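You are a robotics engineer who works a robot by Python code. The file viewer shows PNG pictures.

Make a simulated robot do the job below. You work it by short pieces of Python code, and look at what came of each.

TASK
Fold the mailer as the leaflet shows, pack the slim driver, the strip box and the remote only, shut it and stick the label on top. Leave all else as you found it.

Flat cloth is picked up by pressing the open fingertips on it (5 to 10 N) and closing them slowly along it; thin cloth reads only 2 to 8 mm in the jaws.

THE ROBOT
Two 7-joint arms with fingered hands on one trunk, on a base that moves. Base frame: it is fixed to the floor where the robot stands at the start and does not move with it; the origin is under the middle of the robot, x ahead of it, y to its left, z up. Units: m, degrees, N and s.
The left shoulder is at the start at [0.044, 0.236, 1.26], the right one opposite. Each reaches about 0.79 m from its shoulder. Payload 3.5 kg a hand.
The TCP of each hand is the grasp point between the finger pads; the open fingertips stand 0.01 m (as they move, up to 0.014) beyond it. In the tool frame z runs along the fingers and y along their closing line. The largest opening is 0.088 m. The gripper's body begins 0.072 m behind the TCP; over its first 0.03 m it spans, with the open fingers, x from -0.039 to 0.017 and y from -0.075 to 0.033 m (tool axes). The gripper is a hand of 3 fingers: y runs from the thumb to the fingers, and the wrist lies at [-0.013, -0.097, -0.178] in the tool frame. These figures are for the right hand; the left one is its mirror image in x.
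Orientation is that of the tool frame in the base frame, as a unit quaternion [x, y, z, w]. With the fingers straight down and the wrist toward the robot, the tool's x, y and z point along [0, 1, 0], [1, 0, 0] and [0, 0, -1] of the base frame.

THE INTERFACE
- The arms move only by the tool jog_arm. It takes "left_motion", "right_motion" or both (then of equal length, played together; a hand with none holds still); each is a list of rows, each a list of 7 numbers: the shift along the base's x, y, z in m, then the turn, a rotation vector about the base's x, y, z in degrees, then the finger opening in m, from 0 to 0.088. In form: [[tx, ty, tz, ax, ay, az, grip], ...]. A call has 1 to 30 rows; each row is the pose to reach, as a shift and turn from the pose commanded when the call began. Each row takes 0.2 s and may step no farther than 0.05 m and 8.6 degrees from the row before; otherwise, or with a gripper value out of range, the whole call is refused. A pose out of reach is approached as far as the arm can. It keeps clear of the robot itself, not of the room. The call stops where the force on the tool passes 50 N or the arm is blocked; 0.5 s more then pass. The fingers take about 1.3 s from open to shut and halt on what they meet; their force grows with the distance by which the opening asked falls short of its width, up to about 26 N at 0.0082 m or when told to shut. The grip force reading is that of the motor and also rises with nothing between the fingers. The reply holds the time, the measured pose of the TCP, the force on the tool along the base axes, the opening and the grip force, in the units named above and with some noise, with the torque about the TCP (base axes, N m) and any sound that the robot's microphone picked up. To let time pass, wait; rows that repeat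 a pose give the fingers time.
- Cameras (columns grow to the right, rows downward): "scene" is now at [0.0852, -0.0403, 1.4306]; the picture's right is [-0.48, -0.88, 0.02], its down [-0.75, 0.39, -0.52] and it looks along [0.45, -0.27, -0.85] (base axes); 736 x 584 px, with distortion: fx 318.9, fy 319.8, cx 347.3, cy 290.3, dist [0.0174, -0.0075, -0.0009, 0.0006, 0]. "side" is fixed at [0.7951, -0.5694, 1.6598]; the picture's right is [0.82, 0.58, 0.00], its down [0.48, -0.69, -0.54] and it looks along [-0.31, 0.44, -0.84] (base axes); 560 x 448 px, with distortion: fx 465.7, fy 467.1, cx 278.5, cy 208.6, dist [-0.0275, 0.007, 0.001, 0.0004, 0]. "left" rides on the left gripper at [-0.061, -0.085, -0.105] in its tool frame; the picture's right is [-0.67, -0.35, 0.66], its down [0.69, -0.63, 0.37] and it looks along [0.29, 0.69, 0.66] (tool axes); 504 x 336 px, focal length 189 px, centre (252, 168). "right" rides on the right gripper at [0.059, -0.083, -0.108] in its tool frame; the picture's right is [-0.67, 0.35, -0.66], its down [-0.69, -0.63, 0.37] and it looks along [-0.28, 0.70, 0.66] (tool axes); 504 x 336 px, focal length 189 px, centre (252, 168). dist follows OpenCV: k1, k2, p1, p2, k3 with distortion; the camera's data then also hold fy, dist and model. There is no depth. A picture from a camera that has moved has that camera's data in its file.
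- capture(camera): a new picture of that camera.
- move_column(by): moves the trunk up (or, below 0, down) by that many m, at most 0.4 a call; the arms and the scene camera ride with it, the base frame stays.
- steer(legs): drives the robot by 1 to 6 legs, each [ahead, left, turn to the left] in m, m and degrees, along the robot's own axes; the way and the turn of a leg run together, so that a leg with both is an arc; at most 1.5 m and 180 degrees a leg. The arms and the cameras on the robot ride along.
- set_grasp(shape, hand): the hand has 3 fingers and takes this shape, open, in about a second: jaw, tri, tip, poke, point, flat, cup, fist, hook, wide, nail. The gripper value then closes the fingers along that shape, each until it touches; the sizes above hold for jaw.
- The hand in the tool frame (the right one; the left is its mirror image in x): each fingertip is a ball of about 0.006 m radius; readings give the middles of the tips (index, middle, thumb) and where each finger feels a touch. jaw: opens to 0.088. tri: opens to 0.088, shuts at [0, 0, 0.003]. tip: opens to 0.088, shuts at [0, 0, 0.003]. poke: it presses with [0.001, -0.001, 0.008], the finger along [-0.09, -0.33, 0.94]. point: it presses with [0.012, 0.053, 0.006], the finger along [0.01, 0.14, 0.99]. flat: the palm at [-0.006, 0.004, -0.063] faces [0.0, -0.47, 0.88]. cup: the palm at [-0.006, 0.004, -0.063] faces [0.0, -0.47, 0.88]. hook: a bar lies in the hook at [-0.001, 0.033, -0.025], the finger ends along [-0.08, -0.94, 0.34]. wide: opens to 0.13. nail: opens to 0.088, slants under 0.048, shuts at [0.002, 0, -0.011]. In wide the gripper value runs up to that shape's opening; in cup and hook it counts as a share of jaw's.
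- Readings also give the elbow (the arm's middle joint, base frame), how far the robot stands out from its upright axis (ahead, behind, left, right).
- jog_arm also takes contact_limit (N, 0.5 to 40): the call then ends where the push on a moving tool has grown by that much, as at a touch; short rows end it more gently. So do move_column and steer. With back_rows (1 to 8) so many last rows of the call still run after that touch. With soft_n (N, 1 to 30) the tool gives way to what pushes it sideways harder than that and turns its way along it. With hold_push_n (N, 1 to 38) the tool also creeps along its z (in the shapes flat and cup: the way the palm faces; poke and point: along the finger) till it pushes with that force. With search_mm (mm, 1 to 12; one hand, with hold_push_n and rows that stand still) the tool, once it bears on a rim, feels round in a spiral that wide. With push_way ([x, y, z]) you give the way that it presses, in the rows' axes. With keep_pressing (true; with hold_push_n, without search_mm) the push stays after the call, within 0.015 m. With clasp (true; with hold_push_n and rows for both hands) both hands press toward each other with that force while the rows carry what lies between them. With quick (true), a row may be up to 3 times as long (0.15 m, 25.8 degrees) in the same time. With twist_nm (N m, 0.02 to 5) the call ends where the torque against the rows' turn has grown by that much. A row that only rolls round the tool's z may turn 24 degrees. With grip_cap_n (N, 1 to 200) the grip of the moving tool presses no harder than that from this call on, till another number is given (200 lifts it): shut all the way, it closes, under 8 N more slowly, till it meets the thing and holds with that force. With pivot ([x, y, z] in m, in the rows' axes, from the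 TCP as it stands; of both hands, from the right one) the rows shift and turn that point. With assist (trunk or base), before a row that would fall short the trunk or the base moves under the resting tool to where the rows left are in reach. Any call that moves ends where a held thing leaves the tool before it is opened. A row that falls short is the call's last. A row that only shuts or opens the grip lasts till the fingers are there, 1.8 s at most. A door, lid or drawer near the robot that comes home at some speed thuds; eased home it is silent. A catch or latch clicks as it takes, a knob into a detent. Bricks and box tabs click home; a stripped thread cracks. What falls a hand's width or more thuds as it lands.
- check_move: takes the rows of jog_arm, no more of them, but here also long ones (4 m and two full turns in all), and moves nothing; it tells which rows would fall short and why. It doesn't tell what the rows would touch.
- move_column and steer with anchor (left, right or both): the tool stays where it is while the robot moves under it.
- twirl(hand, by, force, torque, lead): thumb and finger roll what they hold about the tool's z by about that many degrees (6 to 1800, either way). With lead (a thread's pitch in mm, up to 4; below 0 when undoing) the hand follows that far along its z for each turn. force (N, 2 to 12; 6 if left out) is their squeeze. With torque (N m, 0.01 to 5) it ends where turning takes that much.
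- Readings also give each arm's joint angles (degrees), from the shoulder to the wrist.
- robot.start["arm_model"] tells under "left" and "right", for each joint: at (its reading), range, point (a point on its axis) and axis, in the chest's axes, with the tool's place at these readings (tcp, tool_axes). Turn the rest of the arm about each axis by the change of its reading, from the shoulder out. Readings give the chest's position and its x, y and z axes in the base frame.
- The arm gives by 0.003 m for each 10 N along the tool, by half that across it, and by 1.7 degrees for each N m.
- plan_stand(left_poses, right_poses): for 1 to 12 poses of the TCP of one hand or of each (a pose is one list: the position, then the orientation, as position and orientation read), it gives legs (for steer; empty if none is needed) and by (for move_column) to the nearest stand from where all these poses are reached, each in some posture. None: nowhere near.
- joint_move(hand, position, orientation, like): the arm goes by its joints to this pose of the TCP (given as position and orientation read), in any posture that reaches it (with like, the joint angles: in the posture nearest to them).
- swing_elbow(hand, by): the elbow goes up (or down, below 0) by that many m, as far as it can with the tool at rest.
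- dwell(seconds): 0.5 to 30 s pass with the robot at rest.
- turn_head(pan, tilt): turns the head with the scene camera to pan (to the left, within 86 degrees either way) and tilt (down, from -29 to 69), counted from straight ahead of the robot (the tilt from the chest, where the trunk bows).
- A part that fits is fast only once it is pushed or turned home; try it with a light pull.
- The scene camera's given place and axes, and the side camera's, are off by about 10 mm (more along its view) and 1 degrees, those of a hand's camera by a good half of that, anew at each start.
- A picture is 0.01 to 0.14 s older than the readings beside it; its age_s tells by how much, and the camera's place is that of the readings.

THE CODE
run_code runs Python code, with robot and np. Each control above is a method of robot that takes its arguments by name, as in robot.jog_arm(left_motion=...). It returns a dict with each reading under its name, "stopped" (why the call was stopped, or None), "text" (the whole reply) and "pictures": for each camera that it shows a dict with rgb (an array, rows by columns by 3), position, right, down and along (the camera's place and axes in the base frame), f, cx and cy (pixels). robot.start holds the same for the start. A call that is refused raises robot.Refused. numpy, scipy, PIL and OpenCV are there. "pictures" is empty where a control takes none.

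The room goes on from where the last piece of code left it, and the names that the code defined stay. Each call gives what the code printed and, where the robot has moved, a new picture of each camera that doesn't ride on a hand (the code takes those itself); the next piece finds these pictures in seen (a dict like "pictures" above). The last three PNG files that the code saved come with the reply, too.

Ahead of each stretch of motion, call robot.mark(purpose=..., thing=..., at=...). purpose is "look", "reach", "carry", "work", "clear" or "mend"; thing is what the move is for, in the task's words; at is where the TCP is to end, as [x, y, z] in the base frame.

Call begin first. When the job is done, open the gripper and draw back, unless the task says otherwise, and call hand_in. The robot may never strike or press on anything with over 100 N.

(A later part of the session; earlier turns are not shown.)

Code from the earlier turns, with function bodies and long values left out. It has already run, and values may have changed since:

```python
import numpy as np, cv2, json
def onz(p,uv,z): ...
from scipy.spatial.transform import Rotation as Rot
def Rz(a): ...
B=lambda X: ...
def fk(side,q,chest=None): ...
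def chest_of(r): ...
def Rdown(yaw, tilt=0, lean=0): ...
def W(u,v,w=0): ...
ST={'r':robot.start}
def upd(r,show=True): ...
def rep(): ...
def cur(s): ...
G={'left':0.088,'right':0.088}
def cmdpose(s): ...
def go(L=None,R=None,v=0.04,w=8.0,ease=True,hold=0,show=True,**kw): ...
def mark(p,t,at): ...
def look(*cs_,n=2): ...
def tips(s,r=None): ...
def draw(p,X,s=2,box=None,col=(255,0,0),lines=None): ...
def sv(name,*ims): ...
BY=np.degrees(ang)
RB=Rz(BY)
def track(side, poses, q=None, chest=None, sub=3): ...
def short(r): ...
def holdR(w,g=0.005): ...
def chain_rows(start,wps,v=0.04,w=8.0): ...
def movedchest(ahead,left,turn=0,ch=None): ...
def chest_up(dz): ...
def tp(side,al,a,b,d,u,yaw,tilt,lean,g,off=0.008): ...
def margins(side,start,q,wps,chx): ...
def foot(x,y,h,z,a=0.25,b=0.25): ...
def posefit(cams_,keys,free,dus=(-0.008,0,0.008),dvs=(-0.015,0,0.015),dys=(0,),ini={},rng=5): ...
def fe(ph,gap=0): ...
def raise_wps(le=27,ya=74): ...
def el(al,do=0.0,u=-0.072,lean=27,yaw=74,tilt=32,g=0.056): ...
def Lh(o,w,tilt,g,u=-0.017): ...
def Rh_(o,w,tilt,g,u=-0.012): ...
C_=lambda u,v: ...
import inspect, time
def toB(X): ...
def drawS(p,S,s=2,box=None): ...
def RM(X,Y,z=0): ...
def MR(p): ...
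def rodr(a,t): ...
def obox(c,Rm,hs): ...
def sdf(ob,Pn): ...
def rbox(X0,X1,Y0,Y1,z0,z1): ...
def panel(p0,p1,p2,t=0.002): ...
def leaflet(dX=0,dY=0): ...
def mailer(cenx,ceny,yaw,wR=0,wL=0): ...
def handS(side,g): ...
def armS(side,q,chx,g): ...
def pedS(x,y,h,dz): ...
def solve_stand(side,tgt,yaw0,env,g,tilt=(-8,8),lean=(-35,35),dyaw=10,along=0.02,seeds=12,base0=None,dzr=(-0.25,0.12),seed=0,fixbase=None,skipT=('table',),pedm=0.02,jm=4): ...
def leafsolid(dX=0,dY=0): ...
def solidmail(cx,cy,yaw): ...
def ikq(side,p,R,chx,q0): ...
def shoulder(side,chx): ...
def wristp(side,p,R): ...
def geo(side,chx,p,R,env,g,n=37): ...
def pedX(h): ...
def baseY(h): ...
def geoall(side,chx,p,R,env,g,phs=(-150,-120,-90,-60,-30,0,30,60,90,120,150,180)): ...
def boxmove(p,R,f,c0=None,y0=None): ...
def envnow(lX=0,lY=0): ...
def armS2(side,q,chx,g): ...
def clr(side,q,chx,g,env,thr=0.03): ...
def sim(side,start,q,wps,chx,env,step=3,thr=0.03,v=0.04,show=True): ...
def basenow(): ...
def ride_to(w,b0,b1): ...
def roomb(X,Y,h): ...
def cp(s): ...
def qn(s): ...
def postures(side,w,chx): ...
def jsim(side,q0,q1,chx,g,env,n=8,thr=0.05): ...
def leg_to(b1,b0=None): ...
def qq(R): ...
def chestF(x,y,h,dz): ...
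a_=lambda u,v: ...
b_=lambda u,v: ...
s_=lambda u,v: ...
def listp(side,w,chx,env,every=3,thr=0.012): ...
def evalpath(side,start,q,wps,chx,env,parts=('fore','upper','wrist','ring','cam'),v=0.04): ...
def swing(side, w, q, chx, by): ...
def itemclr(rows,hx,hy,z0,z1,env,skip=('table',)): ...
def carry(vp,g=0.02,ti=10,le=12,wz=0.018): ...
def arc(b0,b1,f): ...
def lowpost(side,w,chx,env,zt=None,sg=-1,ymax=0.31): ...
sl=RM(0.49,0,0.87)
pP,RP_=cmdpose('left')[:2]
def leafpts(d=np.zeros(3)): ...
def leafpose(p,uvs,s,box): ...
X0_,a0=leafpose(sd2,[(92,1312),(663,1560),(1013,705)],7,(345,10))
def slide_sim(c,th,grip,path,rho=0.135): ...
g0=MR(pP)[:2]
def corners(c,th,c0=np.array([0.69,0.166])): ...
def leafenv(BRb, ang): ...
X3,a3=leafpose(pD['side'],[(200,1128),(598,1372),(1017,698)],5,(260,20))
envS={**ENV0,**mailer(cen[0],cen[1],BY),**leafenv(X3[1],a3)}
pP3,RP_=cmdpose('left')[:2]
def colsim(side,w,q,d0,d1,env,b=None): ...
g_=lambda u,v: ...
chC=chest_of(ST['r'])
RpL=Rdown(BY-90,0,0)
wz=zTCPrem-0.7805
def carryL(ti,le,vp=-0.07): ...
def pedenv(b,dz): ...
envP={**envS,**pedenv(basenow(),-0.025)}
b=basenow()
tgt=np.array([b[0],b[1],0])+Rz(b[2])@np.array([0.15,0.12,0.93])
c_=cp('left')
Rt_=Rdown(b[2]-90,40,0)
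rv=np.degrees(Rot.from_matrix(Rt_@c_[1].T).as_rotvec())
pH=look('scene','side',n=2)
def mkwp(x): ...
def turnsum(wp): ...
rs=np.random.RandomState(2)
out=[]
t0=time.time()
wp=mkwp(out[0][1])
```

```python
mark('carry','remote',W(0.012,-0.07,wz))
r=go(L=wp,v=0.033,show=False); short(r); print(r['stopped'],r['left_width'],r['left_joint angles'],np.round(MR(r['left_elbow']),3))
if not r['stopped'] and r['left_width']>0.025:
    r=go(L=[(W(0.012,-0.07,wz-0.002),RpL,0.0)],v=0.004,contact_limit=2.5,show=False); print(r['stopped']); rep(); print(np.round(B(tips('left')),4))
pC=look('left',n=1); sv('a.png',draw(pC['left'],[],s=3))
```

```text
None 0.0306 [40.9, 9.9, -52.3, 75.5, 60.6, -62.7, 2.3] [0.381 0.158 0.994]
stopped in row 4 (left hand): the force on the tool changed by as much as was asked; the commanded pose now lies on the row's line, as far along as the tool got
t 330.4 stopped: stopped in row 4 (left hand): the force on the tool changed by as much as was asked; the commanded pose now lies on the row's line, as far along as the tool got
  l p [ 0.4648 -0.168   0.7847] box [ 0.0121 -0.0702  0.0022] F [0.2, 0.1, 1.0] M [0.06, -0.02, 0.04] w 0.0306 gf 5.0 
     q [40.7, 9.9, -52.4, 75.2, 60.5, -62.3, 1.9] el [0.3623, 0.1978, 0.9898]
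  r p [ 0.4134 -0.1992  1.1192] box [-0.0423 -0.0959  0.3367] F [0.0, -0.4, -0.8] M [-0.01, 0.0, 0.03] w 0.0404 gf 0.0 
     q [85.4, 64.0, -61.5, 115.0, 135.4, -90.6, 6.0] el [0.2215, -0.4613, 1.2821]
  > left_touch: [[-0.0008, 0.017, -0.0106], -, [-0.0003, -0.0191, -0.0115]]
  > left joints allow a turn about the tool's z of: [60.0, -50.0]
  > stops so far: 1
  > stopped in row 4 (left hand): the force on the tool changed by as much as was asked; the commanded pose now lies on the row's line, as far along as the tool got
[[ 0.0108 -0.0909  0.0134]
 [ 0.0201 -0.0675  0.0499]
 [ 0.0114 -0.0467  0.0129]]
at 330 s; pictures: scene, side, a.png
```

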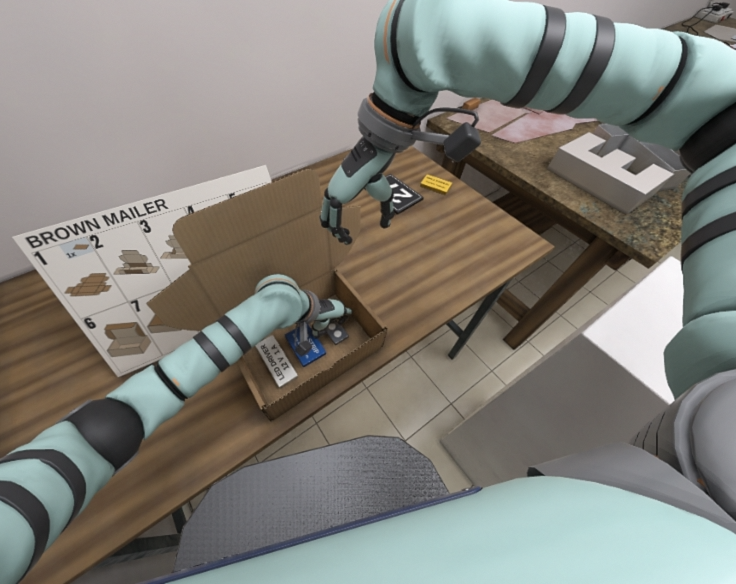

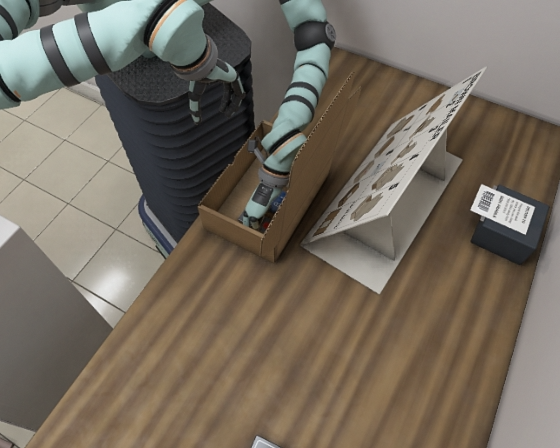

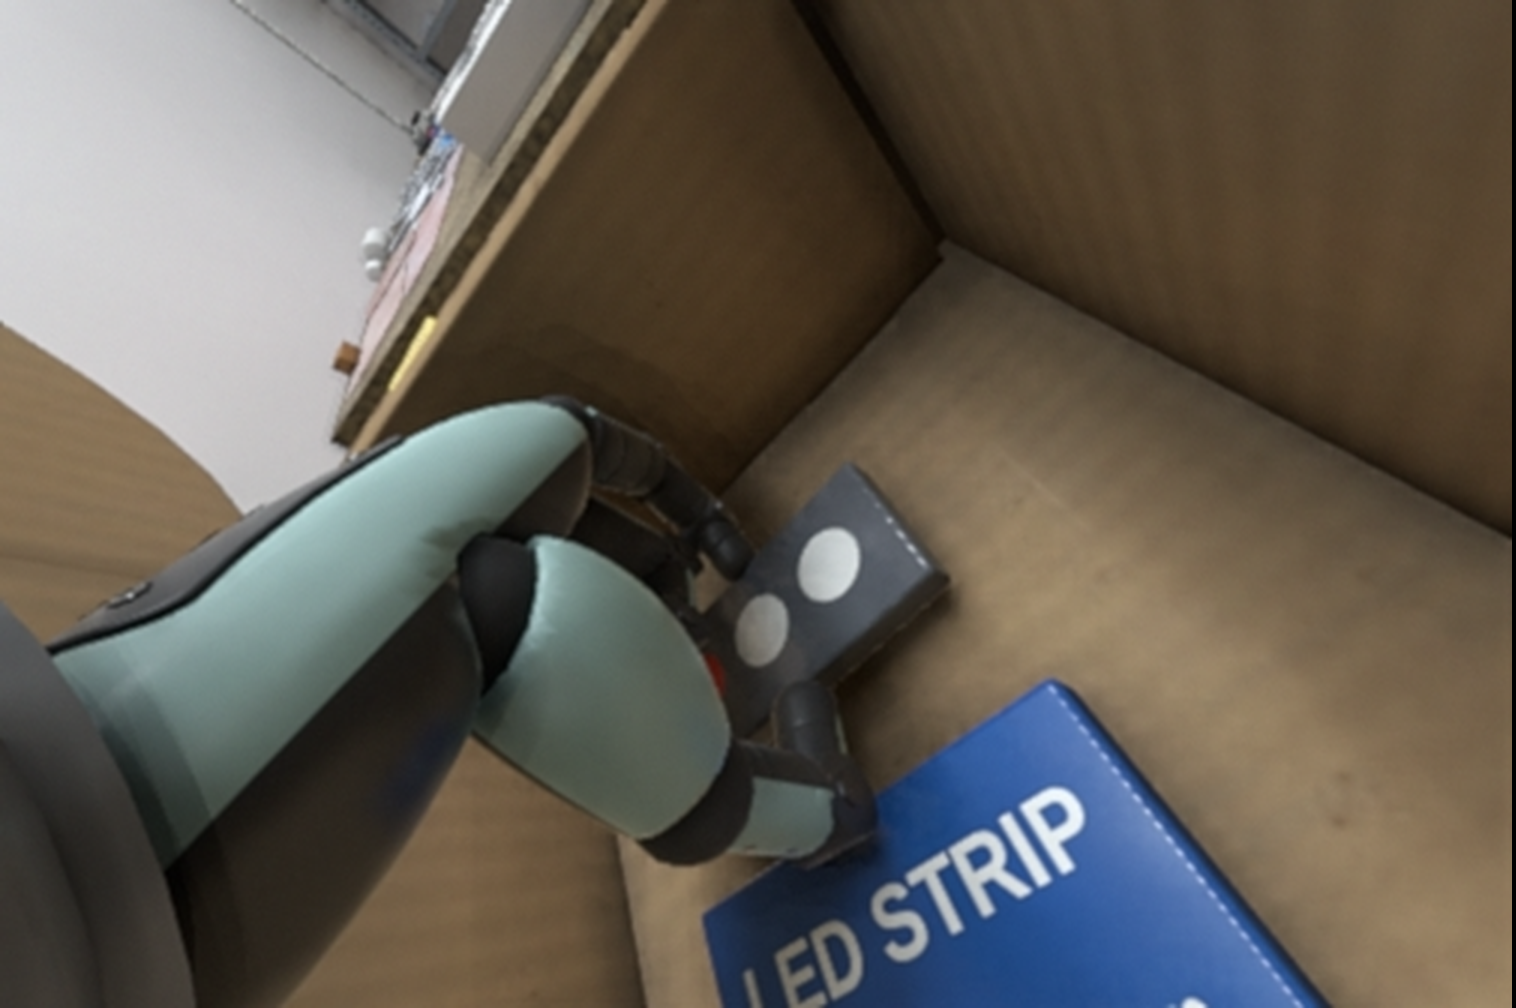

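```python
r=go(L=[(W(0.012,-0.0735,0.002),RpL,0.0),(W(0.012,-0.074,-0.003),RpL,0.0)],v=0.003,contact_limit=2,show=False); print(r['stopped'],np.round(B(cur('left')[0]),4),r['left_force'],np.round(B(tips('left')),4).tolist())
c_=cp('left')
mark('clear','remote',W(0.008,-0.05,0.08))
r=go(L=[(c_[0]+RB@np.array([0,0,0.0025]),c_[1],0.04)],v=0.002,show=False); short(r); print(r['left_width'],r['left_force'],r.get('left_touch'))
pC=look('left',n=1); sv('a.png',draw(pC['left'],[],s=3))
```

```text
stopped in row 2 (left hand): the force on the tool changed by as much as was asked; the commanded pose now lies on the row's line, as far along as the tool got [ 0.0111 -0.0688  0.0026] [-0.1, -0.7, 0.1] [[0.0099, -0.0894, 0.014], [0.0189, -0.0657, 0.0503], [0.0104, -0.0452, 0.0131]]
0.0396 [0.5, 0.0, -0.1] None
at 333 s; pictures: scene, side, a.png
```

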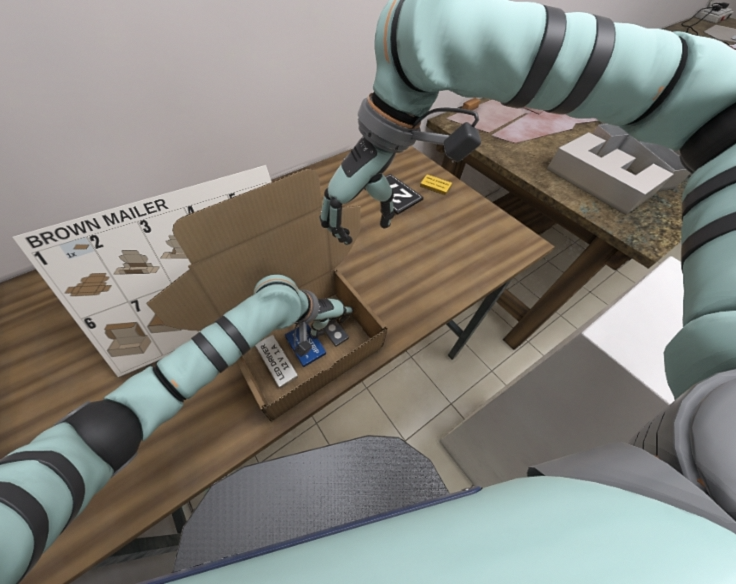

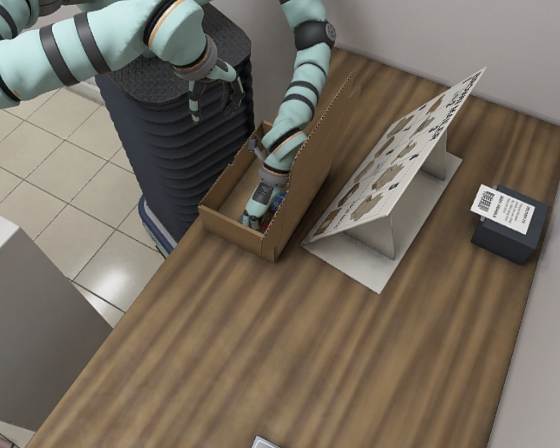

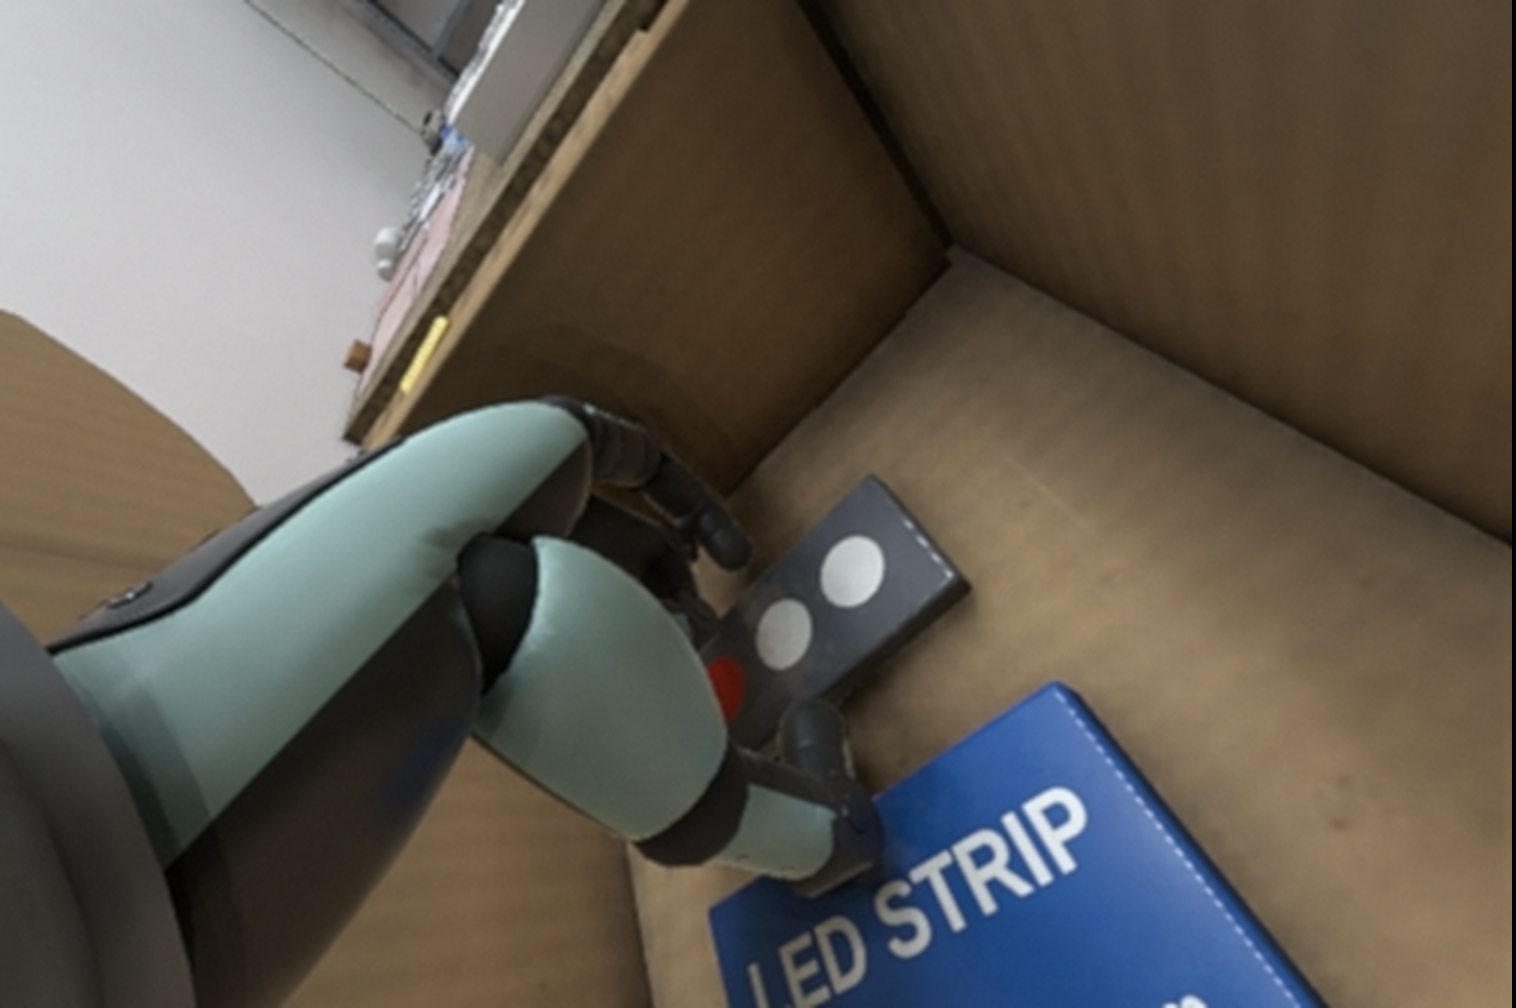

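```python
g3=MR(pP3)[:2]; c3_=X3[1]+Rz(a3)[:2,:2]@(np.array([0.702,0.166])-X0_[1])
print(slide_sim(c3_,a3,g3,[g0]), 'want',(0.702,0.166))
def mkwp(x):
    return [(W(0.009,-0.06,0.05),Rdown(BY-90,0,0),0.04),(W(0.005,0.075,0.118),Rdown(BY-90+x[6],x[7],x[8]),0.04),(RM(0.48+x[9]/1000,0.12,0.94),Rdown(-55+x[3],x[4],x[5]),0.04),(RM(0.62,0.15+x[10]/1000,1.06),Rdown(-15+x[0],x[1],x[2]),0.04),(pP3+sl*0.045,RP_,0.04)]
rs=np.random.RandomState(2); out=[]; t0=time.time()
while time.time()-t0<60:
    if len(out)>20:
        out.sort(key=lambda a:-a[0]); x=out[rs.randint(3)][1]+rs.randn(12)*6*(rs.rand(12)<0.35)
    else: x=np.array([0,0,0,8,-10,0,20,-10,0,0,0,0.])+rs.randn(12)*8
    x=np.clip(x,-35,35); x[9]=np.clip(x[9],-20,15)
    wp=mkwp(x); w,q,e=evalpath('left',cp('left'),qn('left'),wp,chC,envP)
    out.append((min(e['jm']*3,e['clr'][0],24)-e['miss']*3000-max(0,e['dq']-18)-turnsum(wp)*0.15,x,e,np.round(q),turnsum(wp)))
out.sort(key=lambda a:-a[0]); print(len(out))
for a in out[:2]: print(round(a[0],1),np.round(a[1]).tolist(),a[2:])
wp=mkwp(out[0][1]); w,q=sim('left',cp('left'),qn('left'),wp+[(pP3,RP_,0.04)],chC,envP,step=2,thr=0.04)
w,q=sim('left',w,q,[(pP,RP_,0.0)],chC,{k:v for k,v in envP.items() if k not in('leaf','rib1','rib2')},step=2,thr=0.05)
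```

```text
(array([0.7118, 0.1643]), np.float64(2.60120101501597)) want (0.702, 0.166)
431
6.6 [-13.0, -13.0, 6.0, 21.0, -16.0, 6.0, 35.0, -8.0, 27.0, 11.0, -23.0, 5.0] ({'jm': 8, 'miss': 0.0, 'clr': (27, 'wallL:upper'), 'dq': 12, 'ez': (0.95, 1.1)}, array([  58.,   29.,   -1.,   74.,   71., -138.,   79.]), np.float64(116.26549820076616))
6.5 [-15.0, -13.0, 6.0, 20.0, -16.0, 6.0, 34.0, -8.0, 27.0, 7.0, -25.0, -5.0] ({'jm': 9, 'miss': 0.0, 'clr': (24, 'wallL:upper'), 'dq': 12, 'ez': (0.95, 1.11)}, array([  58.,   30.,   -2.,   74.,   72., -138.,   80.]), np.float64(116.80629192447421))
 1 [ 0.44 -0.18  0.84] [40, 15, -51, 93, 57, -78, 21] el [0.39 0.19 0.99]  {}
 3 [ 0.44 -0.14  0.87] [35, 17, -52, 108, 47, -99, 42] el [0.38 0.21 0.98]  {}
 5 [ 0.44 -0.09  0.89] [30, 15, -52, 117, 42, -123, 57] el [0.35 0.21 0.96]  {}
 7 [ 0.45 -0.02  0.91] [22, 17, -41, 127, 49, -135, 61] el [0.33 0.24 0.95]  {'sL:idxT': 31}
 9 [0.47 0.05 0.93] [15, 19, -21, 133, 67, -144, 62] el [0.31 0.28 0.95]  {'wL:mid': 16, 'wL2:mid': 19}
11 [0.5  0.12 0.95] [14, 25, -5, 133, 92, -154, 71] el [0.32 0.31 0.96]  {'wallL:upper': 38, 'wL:idx': 24}
13 [0.55 0.12 1.  ] [26, 34, -3, 125, 104, -155, 79] el [0.39 0.32 1.  ]  {'wallL:upper': 28}
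15 [0.61 0.13 1.05] [38, 38, -1, 114, 108, -156, 79] el [0.43 0.31 1.05]  {'wallL:upper': 36}
17 [0.67 0.11 1.06] [45, 33, 0, 100, 96, -155, 81] el [0.45 0.27 1.06]  {'leaf:mid': 32}
19 [0.72 0.1  1.06] [54, 29, 1, 83, 77, -144, 79] el [0.47 0.23 1.09]  {'leaf:idxT': 3}
21 [0.72 0.09 1.02] [50, 27, -1, 81, 70, -137, 81] el [0.46 0.23 1.07]  {'leaf:idx': 11}
 1 [0.73 0.17 1.02] [46, 34, 4, 82, 72, -134, 73] el [0.46 0.28 1.07]  {}
 3 [0.74 0.24 1.02] [43, 41, 9, 78, 73, -129, 62] el [0.45 0.32 1.08]  {'wallL:upper': 33}
 4 [0.75 0.28 1.02] [42, 44, 12, 75, 73, -126, 55] el [0.45 0.33 1.09]  {'wallL:upper': 17}
at 333 s; pictures: none, as the robot has not moved
```

```python
wp=mkwp(out[0][1]); wp[2]=(wp[2][0]+RM(-0.008,0.0),wp[2][1],0.04); wp[3]=(wp[3][0]+[0,0,0.015],wp[3][1],0.04); wp[4]=(pP3+sl*0.062,RP_,0.04)
w,q,e=evalpath('left',cp('left'),qn('left'),wp,chC,envP,parts=('fore','upper','wrist','ring','cam','mid','idx','idxT','thT','palm')); print(e)
mark('reach','leaflet',pP3)
r=go(L=wp,v=0.038,show=False); short(r); print(r['stopped'],r['left_joint angles'],np.round(MR(r['left_elbow']),3))
if not r['stopped']:
    r=robot.set_grasp(shape='jaw',hand='left'); upd(r,False); G['left']=0.088
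    r=go(L=[(pP3+sl*0.03,RP_,0.05),(pP3,RP_,0.025)],v=0.014,show=False); short(r); rep()
    w,q=sim('left',cp('left'),qn('left'),[(pP,RP_,0.0)],chC,{k:v for k,v in envP.items() if k not in('leaf','rib1','rib2')},step=2,thr=0.05)
pD=look('left','scene',n=2); sv('a.png',draw(pD['left'],[],s=2),draw(pD['scene'],[],s=4,box=(200,260,420,430)))
```

```text
{'jm': 6, 'miss': 0.0, 'clr': (15, 'wL:mid'), 'dq': 13, 'ez': (0.94, 1.12)}
!! stopped in row 15 (left hand): the arm was blocked (forearm on something outside); the commanded pose is now the measured one ['the left forearm leant on something, up to 35 N']
stopped in row 15 (left hand): the arm was blocked (forearm on something outside); the commanded pose is now the measured one [17.9, 38.0, -10.1, 133.0, 94.4, -142.5, 74.7] [0.352 0.353 0.997]
at 336 s; pictures: scene, side, a.png
```

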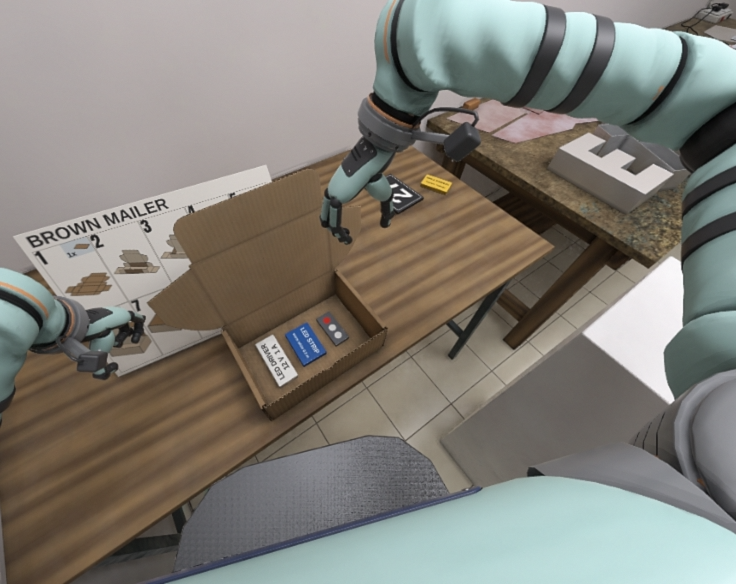

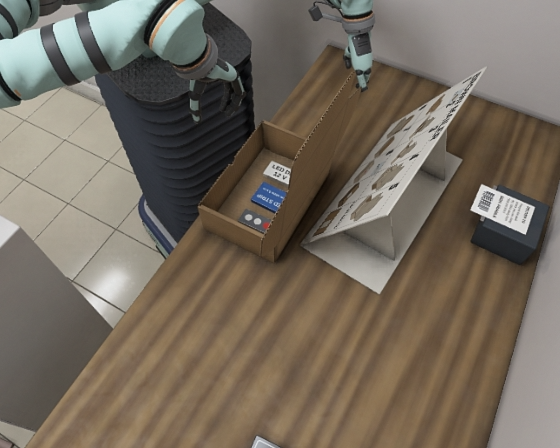

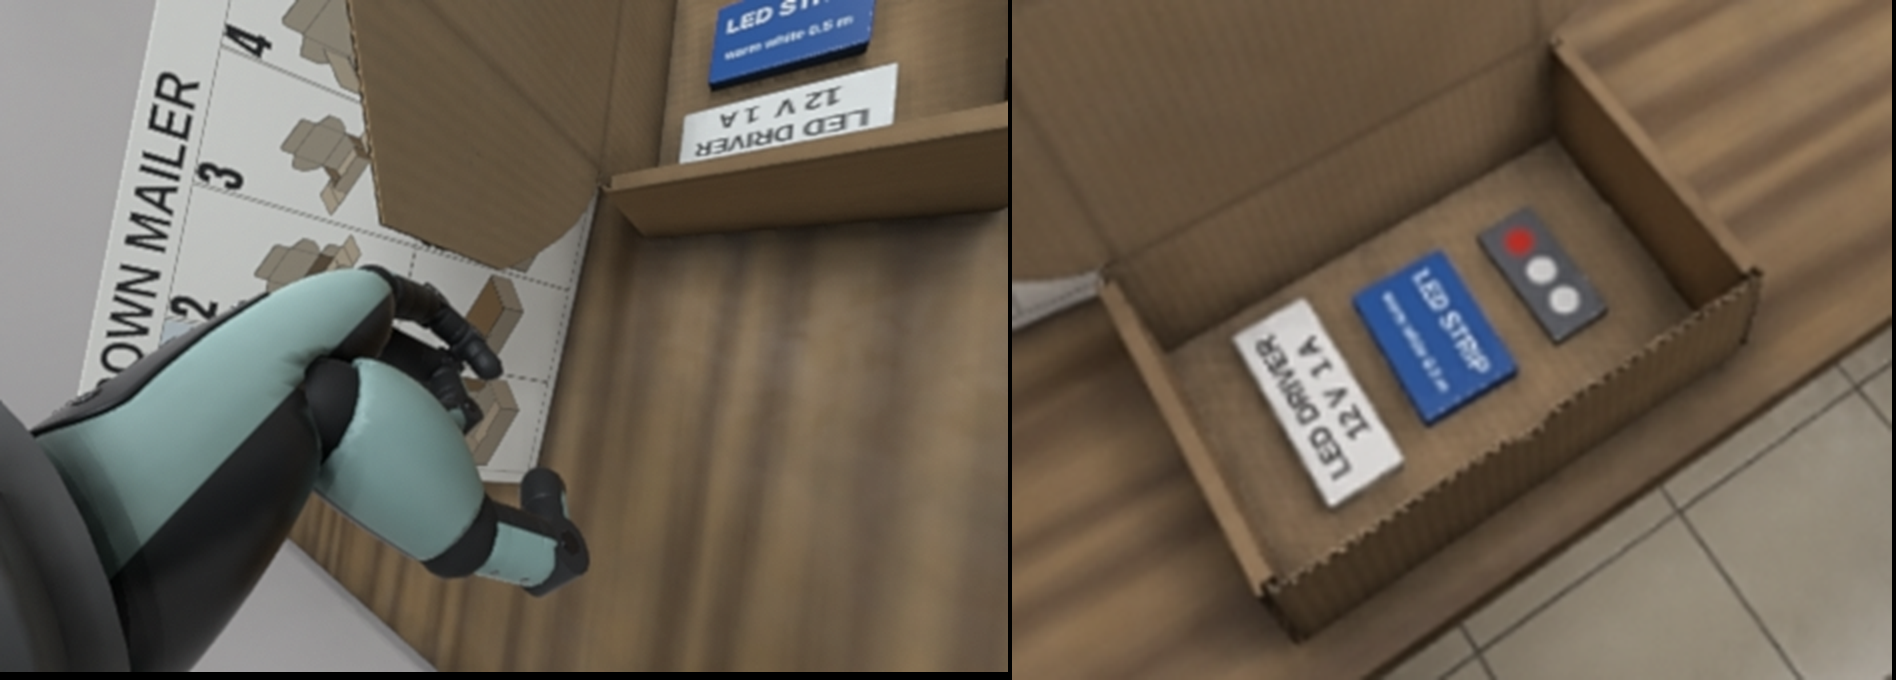

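```python
print(np.round(MR(cur('left')[0]),3), clr('left',qn('left'),chest_of(ST['r']),.04,envP,0.06)[0])
w=cp('left')
for by_ in (-0.02,-0.035,-0.05):
    qs=swing('left',w,qn('left'),chC,by_); o,pts=clr('left',qs,chC,.04,envP,0.07); print(by_,np.round(qs),np.round(MR(pts[3]),3),o)
    wpx=[(RM(0.62,0.135,1.07),Rdown(-10,0,0),0.04),(pP3+sl*0.062,RP_,0.04),(pP3,RP_,0.04)]
    print('   ',evalpath('left',w,qs,wpx,chC,envP)[1:])
mark('mend','leaflet',w[0])
r=robot.swing_elbow(hand='left',by=-0.04); upd(r,False); short(r); print(r['stopped'],r['left_joint angles'],np.round(MR(r['left_elbow']),3))
```

```text
[0.499 0.118 0.958] {'wallL:upper': -5, 'wL:idx': 23, 'wL2:idx': 60}
-0.02 [  17.   32.   -8.  133.   95. -150.   76.] [0.342 0.335 0.979] {'wallL:upper': 15, 'wL:idx': 21, 'wL2:idx': 59}
    (array([  50.477 ,   29.6324,   -3.9446,   81.3999,   71.9372, -135.4679,   82.2736]), {'jm': 12, 'miss': 0.0, 'clr': (15, 'wallL:upper'), 'dq': 15, 'ez': (0.99, 1.11)})
-0.035 [  17.   26.   -5.  133.   99. -159.   78.] [0.331 0.311 0.964] {'wallL:upper': 39, 'wL:idx': 21, 'wL2:idx': 59}
    (array([  50.3737,   25.868 ,    0.6429,   81.3921,   68.0182, -137.7895,   79.9974]), {'jm': 5, 'miss': 0.0, 'clr': (38, 'wallL:upper'), 'dq': 15, 'ez': (0.98, 1.1)})
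-0.05 [  16.   19.   -1.  133.  108. -175.   86.] [0.318 0.283 0.951] {'wallL:upper': 67, 'wL:idx': 21, 'wL2:idx': 59}
    (array([  50.6281,   21.315 ,    6.1487,   81.4109,   62.5561, -139.7424,   76.4951]), {'jm': -9, 'miss': 0.0, 'clr': (67, 'wallL:upper'), 'dq': 15, 'ez': (0.96, 1.1)})
None [16.3, 23.9, -2.5, 132.8, 102.0, -164.2, 79.8] [0.326 0.301 0.962]
at 337 s; pictures: scene, side
```

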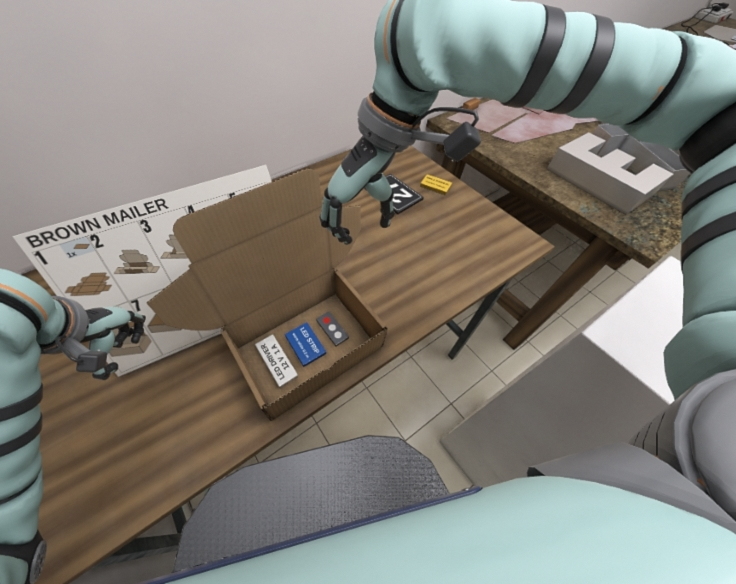

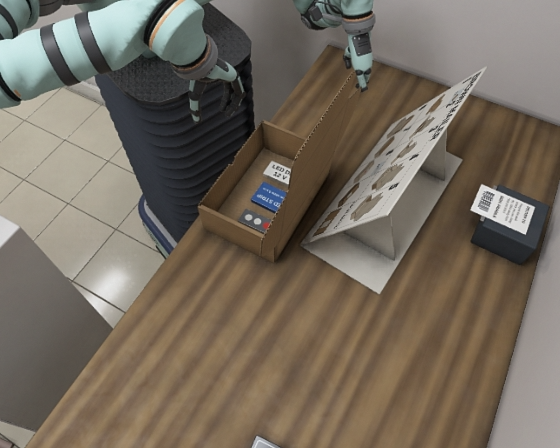

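```python
def trace(side,wps,chx):
    rows=chain_rows(cp(side),wps); tr=track(side,rows,q=qn(side),chest=chx)
    Q=np.array([t[0] for t in tr]); E=np.array([MR(fk(side,q,chx)[2][3]) for q in Q]); return rows,Q,E
out=[]
for ya in (-30,-10,10):
  for ti in (5,15,25):
    for le in (-10,5,20):
      for P_ in [(0.57,0.13,0.97),(0.60,0.14,1.0)]:
        wpx=[(RM(*P_),Rdown(ya,ti,le),0.04),(RM(0.68,0.11,1.08),Rdown(0,ti/2,le/2),0.04),(pP3+sl*0.062,RP_,0.04),(pP3,RP_,0.04)]
        rows,Q,E=trace('left',wpx,chC)
        w,q,e=evalpath('left',cp('left'),qn('left'),wpx[:3],chC,envP,parts=('fore','upper','wrist','ring','cam','mid','idx','idxT','thT','palm'))
        out.append((np.maximum(0,-Q[:,5]-135).sum()+max(0,E[:,1].max()-0.3)*2000+max(0,18-e['clr'][0])*5+np.maximum(0,Q[:,3]-134).sum()*3,(ya,ti,le,P_),np.round(Q[::2,5]).astype(int).tolist(),round(E[:,1].max(),3),e,np.round(Q[-1]),wpx))
out.sort(key=lambda a:a[0])
for a in out[:5]: print(a[:6])
```

```text
(np.float64(38.84638722951328), (-30, 25, -10, (0.57, 0.13, 0.97)), [-159, -128, -107, -110, -122, -133, -137, -136], np.float64(0.23), {'jm': 4, 'miss': 0.0, 'clr': (23, 'ped2:upper'), 'dq': 24, 'ez': (0.92, 1.11)}, array([  56.,    3.,   30.,   82.,   31., -136.,   53.]))
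(np.float64(41.64793641936086), (-30, 25, -10, (0.6, 0.14, 1.0)), [-161, -135, -116, -116, -123, -132, -137, -135], np.float64(0.234), {'jm': 2, 'miss': 0.0, 'clr': (24, 'leaf:idxT'), 'dq': 21, 'ez': (0.93, 1.11)}, array([  57.,    2.,   31.,   82.,   29., -135.,   51.]))
(np.float64(43.1697991841709), (-30, 25, 5, (0.6, 0.14, 1.0)), [-158, -125, -99, -108, -123, -133, -137, -136], np.float64(0.258), {'jm': 6, 'miss': 0.0, 'clr': (23, 'leaf:idxT'), 'dq': 25, 'ez': (0.93, 1.11)}, array([  56.,    3.,   31.,   82.,   30., -136.,   52.]))
(np.float64(49.046266391970846), (-30, 15, 5, (0.57, 0.13, 0.97)), [-155, -119, -112, -129, -139, -140, -138], np.float64(0.268), {'jm': 9, 'miss': 0.0, 'clr': (24, 'leaf:idxT'), 'dq': 27, 'ez': (0.93, 1.11)}, array([  54.,    7.,   25.,   82.,   39., -138.,   59.]))
(np.float64(52.67011235271892), (-30, 15, 5, (0.6, 0.14, 1.0)), [-159, -127, -118, -131, -139, -140, -138], np.float64(0.252), {'jm': 5, 'miss': 0.0, 'clr': (24, 'leaf:idxT'), 'dq': 24, 'ez': (0.94, 1.11)}, array([  54.,    7.,   25.,   82.,   38., -138.,   59.]))
at 337 s; pictures: none, as the robot has not moved
```

```python
wpx=out[3][6]
mark('reach','leaflet',pP3)
r=go(L=wpx[:1],v=0.03,w=6,show=False); short(r); E=MR(r['left_elbow']); print(r['stopped'],r['left_joint angles'],np.round(E,3))
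rows,Q,Ep=trace('left',wpx[1:],chC); print('pred max',Ep[:,1].max().round(3),np.round(Q[:,5]))
if not r['stopped'] and Ep[:,1].max()<0.30:
    r=go(L=wpx[1:3],v=0.035,show=False); short(r); print(r['stopped'],r['left_joint angles'],np.round(MR(r['left_elbow']),3))
    if not r['stopped']:
        r=robot.set_grasp(shape='jaw',hand='left'); upd(r,False); G['left']=0.088
        r=go(L=[(pP3+sl*0.03,RP_,0.05),(pP3,RP_,0.025)],v=0.014,show=False); short(r); rep()
        w,q=sim('left',cp('left'),qn('left'),[(pP,RP_,0.0)],chC,{k:v for k,v in envP.items() if k not in('leaf','rib1','rib2')},step=2,thr=0.08)
pD=look('left',n=2); sv('a.png',draw(pD['left'],[],s=2))
```

```text
None [5.0, 12.3, 12.6, 134.0, 55.0, -101.6, 19.4] [0.249 0.282 0.933]
pred max 0.258 [-112. -122. -130. -136. -140. -142. -141. -140. -139.]
None [63.2, 15.6, 21.2, 71.0, 48.0, -141.9, 64.8] [0.47  0.154 1.107]
t 344.9 stopped: None
  l p [0.7047 0.1635 1.022 ] box [0.2851 0.2346 0.2395] F [0.2, 0.1, -0.4] M [-0.01, -0.01, 0.02] w 0.0251 gf 0.1 
     q [52.5, 11.5, 18.8, 82.6, 48.5, -141.2, 66.1] el [0.4233, 0.2056, 1.0547]
  r p [ 0.4124 -0.1988  1.1193] box [-0.0432 -0.0954  0.3368] F [0.2, 0.0, -0.4] M [-0.01, 0.01, -0.05] w 0.0404 gf 0.0 
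     q [85.5, 64.1, -61.5, 115.2, 135.4, -90.7, 6.1] el [0.222, -0.4636, 1.2808]
  > left joints allow a turn about the tool's z of: [100.0, -80.0]
  > stops so far: 2
 1 [0.73 0.17 1.02] [50, 18, 24, 83, 52, -141, 59] el [0.45 0.2  1.05]  {}
 3 [0.74 0.24 1.02] [47, 27, 27, 79, 56, -137, 51] el [0.45 0.25 1.06]  {}
 4 [0.75 0.28 1.02] [47, 32, 29, 75, 57, -133, 46] el [0.46 0.27 1.07]  {'wallL:wrist': 69}
at 345 s; pictures: scene, side, a.png
```

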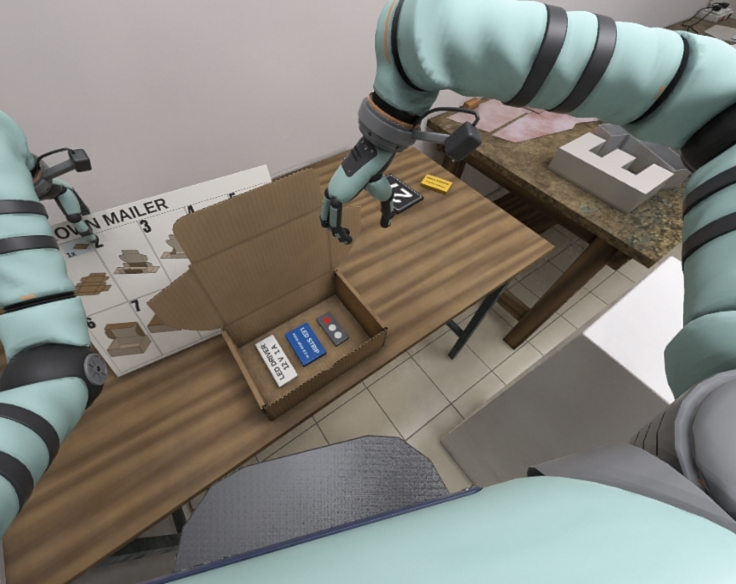

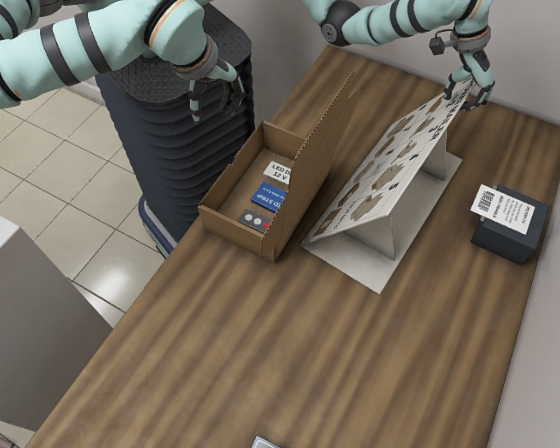

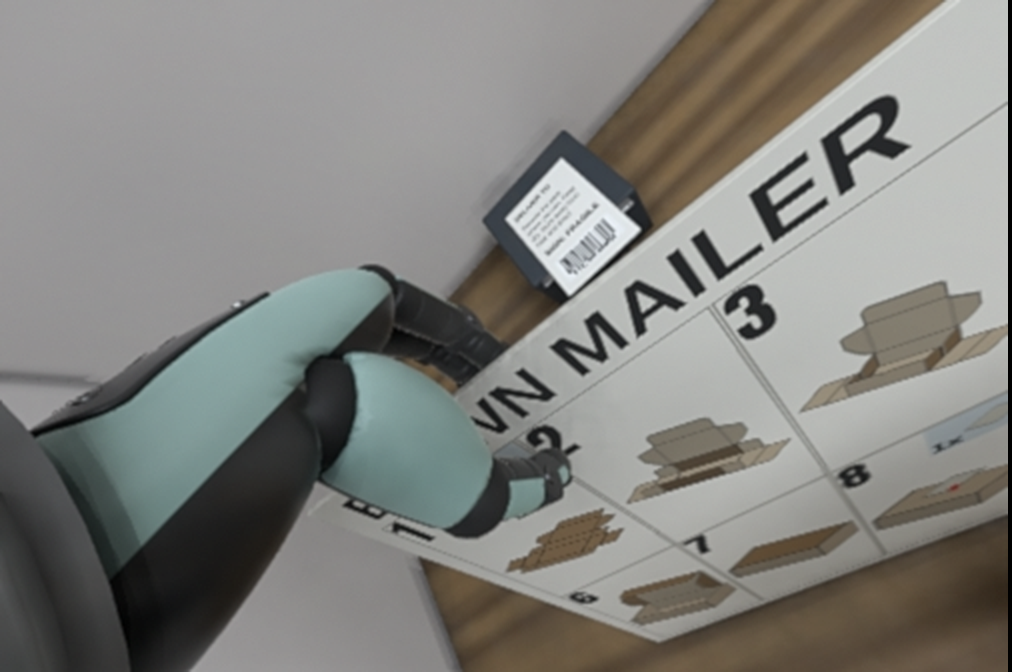

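```python
LAB1=look('left','side',n=5)
c_=cmdpose('left')
r=go(L=[(c_[0],c_[1],0.0)],grip_cap_n=10,show=False); short(r); print(r['left_width'],r['left_force'])
pP4=cmdpose('left')[0]; tg_=np.r_[pP[:2],pP4[2]]
mark('carry','leaflet',tg_)
r=go(L=[(pP4+(tg_-pP4)*0.65,RP_,0.0)],v=0.014,show=False); short(r); rep()
pD=look('side',n=2)
sv('a.png',draw(pD['side'],leafpts(),s=5,box=(300,0,560,290)))
```

```text
0.0046 [0.5, 0.0, 0.3]
t 351.1 stopped: None
  l p [0.7144 0.2922 1.0203] box [0.3081 0.3616 0.2378] F [-1.1, 0.4, 0.1] M [0.02, 0.01, 0.01] w 0.0043 gf 10.6 
     q [48.4, 24.3, 26.6, 80.0, 55.0, -138.0, 53.7] el [0.4255, 0.2786, 1.0585]
  r p [ 0.4126 -0.1981  1.1194] box [-0.043  -0.0948  0.3369] F [0.2, 0.3, 0.1] M [-0.01, 0.03, 0.0] w 0.0404 gf 0.0 
     q [85.4, 64.1, -61.5, 115.2, 135.4, -90.6, 6.1] el [0.222, -0.4636, 1.2808]
  > left_touch: [[-0.0056, 0.002, 0.0023], [0.0102, 0.0024, 0.0006], [-0.0002, -0.0011, 0.0015]]
  > left joints allow a turn about the tool's z of: [80.0, -90.0]
  > stops so far: 2
at 351 s; pictures: scene, side, a.png
```

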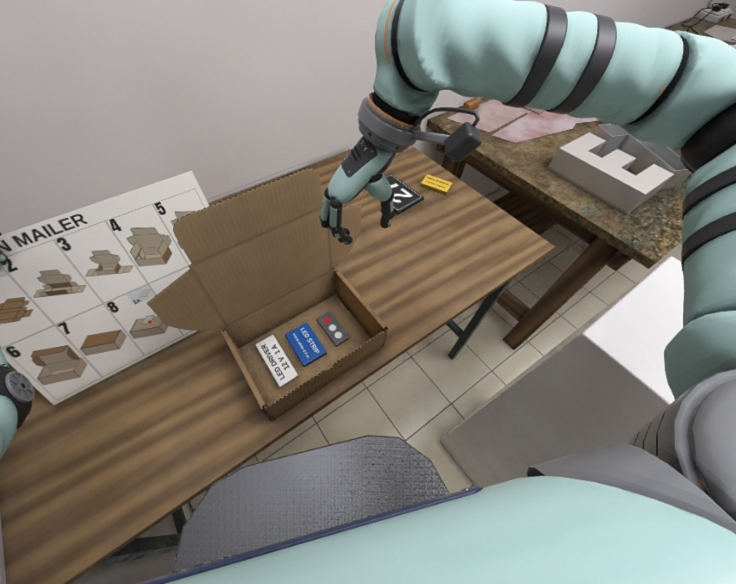

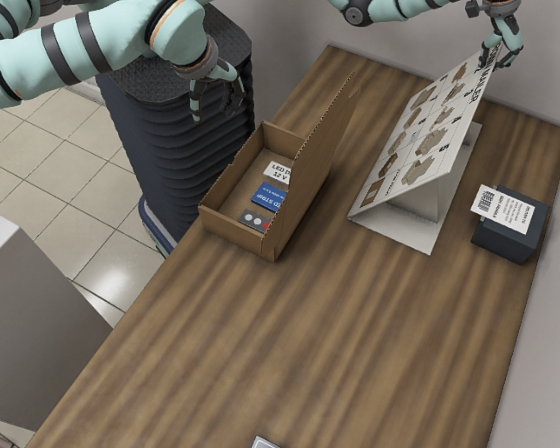

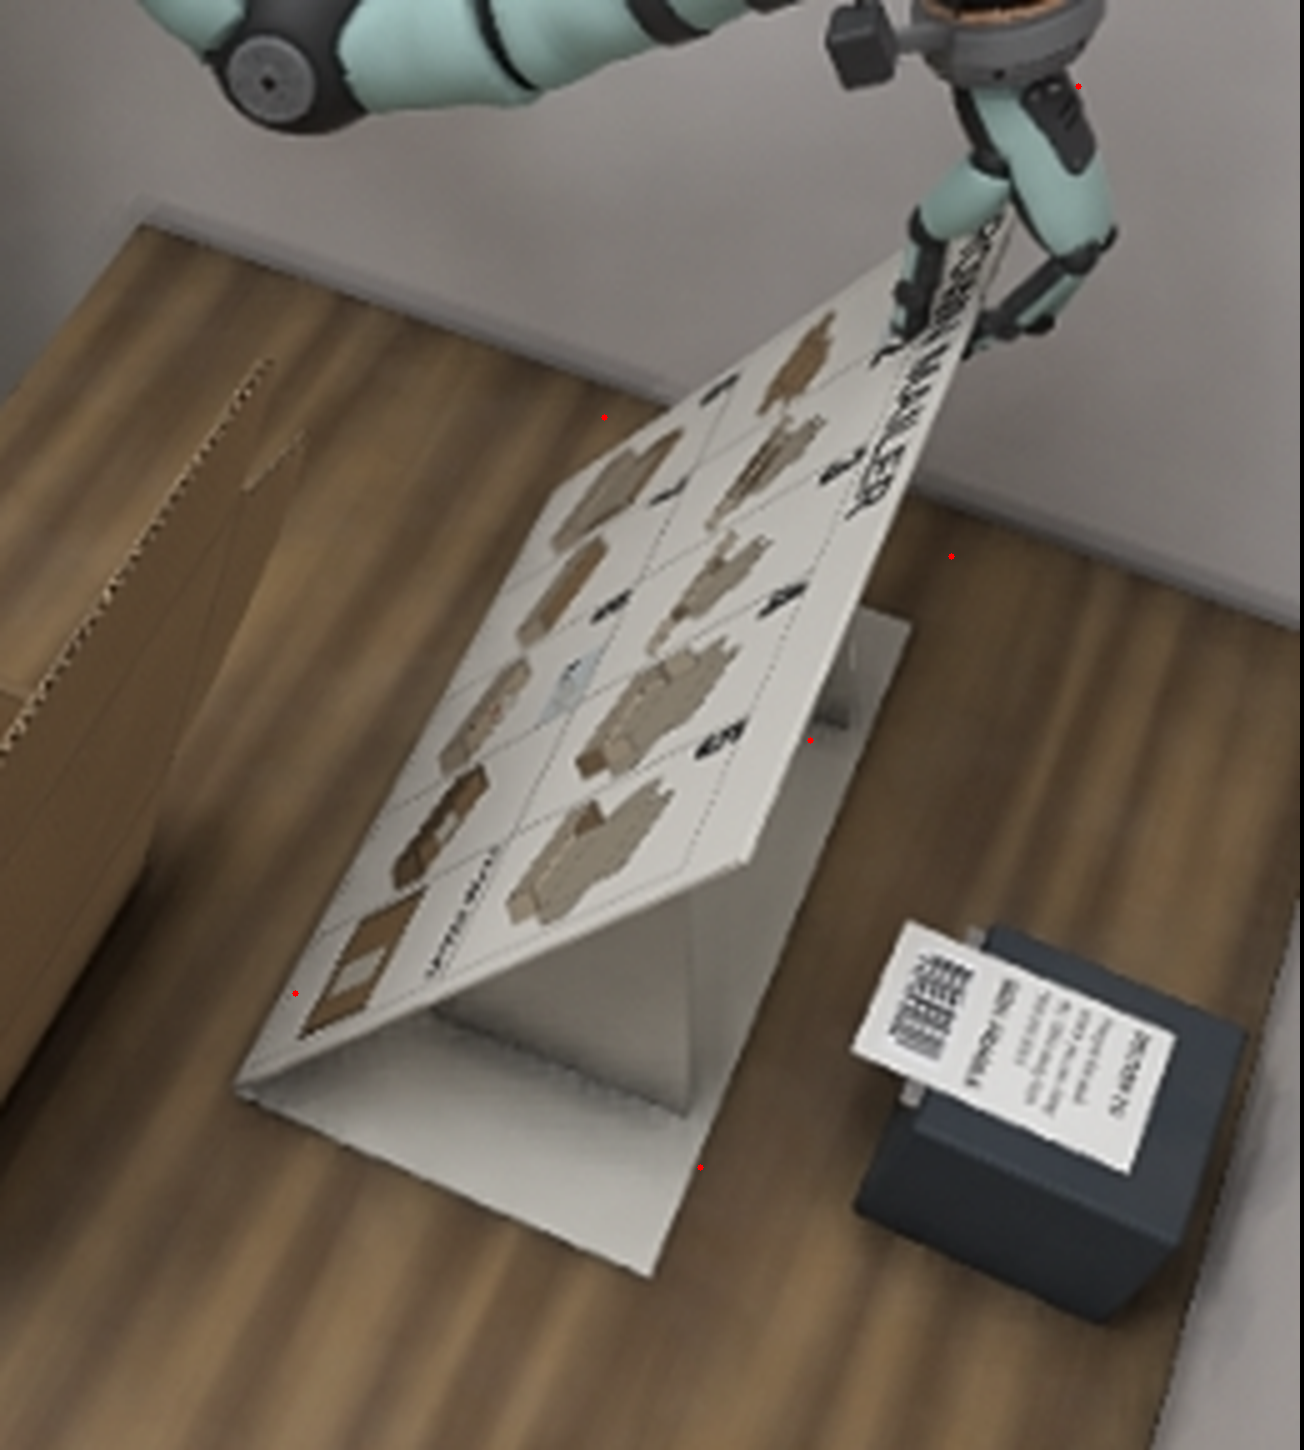

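```python
X4,a4=leafpose(pD['side'],[(233,1088),(652,1277),(912,625)],5,(300,0)); print(np.round(X4,3),a4)
dY=float((X0_[1][1]-X4[1][1]))-0.001; p5=cmdpose('left')[0]
r=go(L=[(p5+RM(0.003,dY),RP_,0.0)],v=0.01,hold_push_n=3.5,push_way=[0,0,-1],show=False); short(r); rep()
pD=look('side',n=2)
sv('a.png',draw(pD['side'],leafpts(),s=5,box=(300,0,560,290)))
```

```text
[[ 0.608 -0.105]
 [ 0.801 -0.104]
 [ 0.798  0.315]] 0.45895355659033044
t 353.0 stopped: None
  l p [0.7118 0.3502 1.0201] box [0.3115 0.4195 0.2376] F [1.7, -2.8, 3.1] M [-0.03, 0.05, 0.02] w 0.0048 gf 9.9 
     q [46.2, 30.3, 29.6, 77.0, 56.6, -135.0, 47.0] el [0.423, 0.3138, 1.0631]
  r p [ 0.4122 -0.199   1.1192] box [-0.0435 -0.0956  0.3367] F [-0.8, 0.2, -0.6] M [0.02, -0.01, 0.03] w 0.0404 gf 0.1 
     q [85.4, 64.0, -61.5, 115.1, 135.4, -90.6, 6.0] el [0.222, -0.4636, 1.2808]
  > left_touch: [[-0.0046, 0.0024, 0.0015], [0.0105, 0.0014, 0.0009], [-0.0002, -0.002, 0.0015]]
  > left joints allow a turn about the tool's z of: [70.0, -90.0]
  > stops so far: 2
at 353 s; pictures: scene, side, a.png
```

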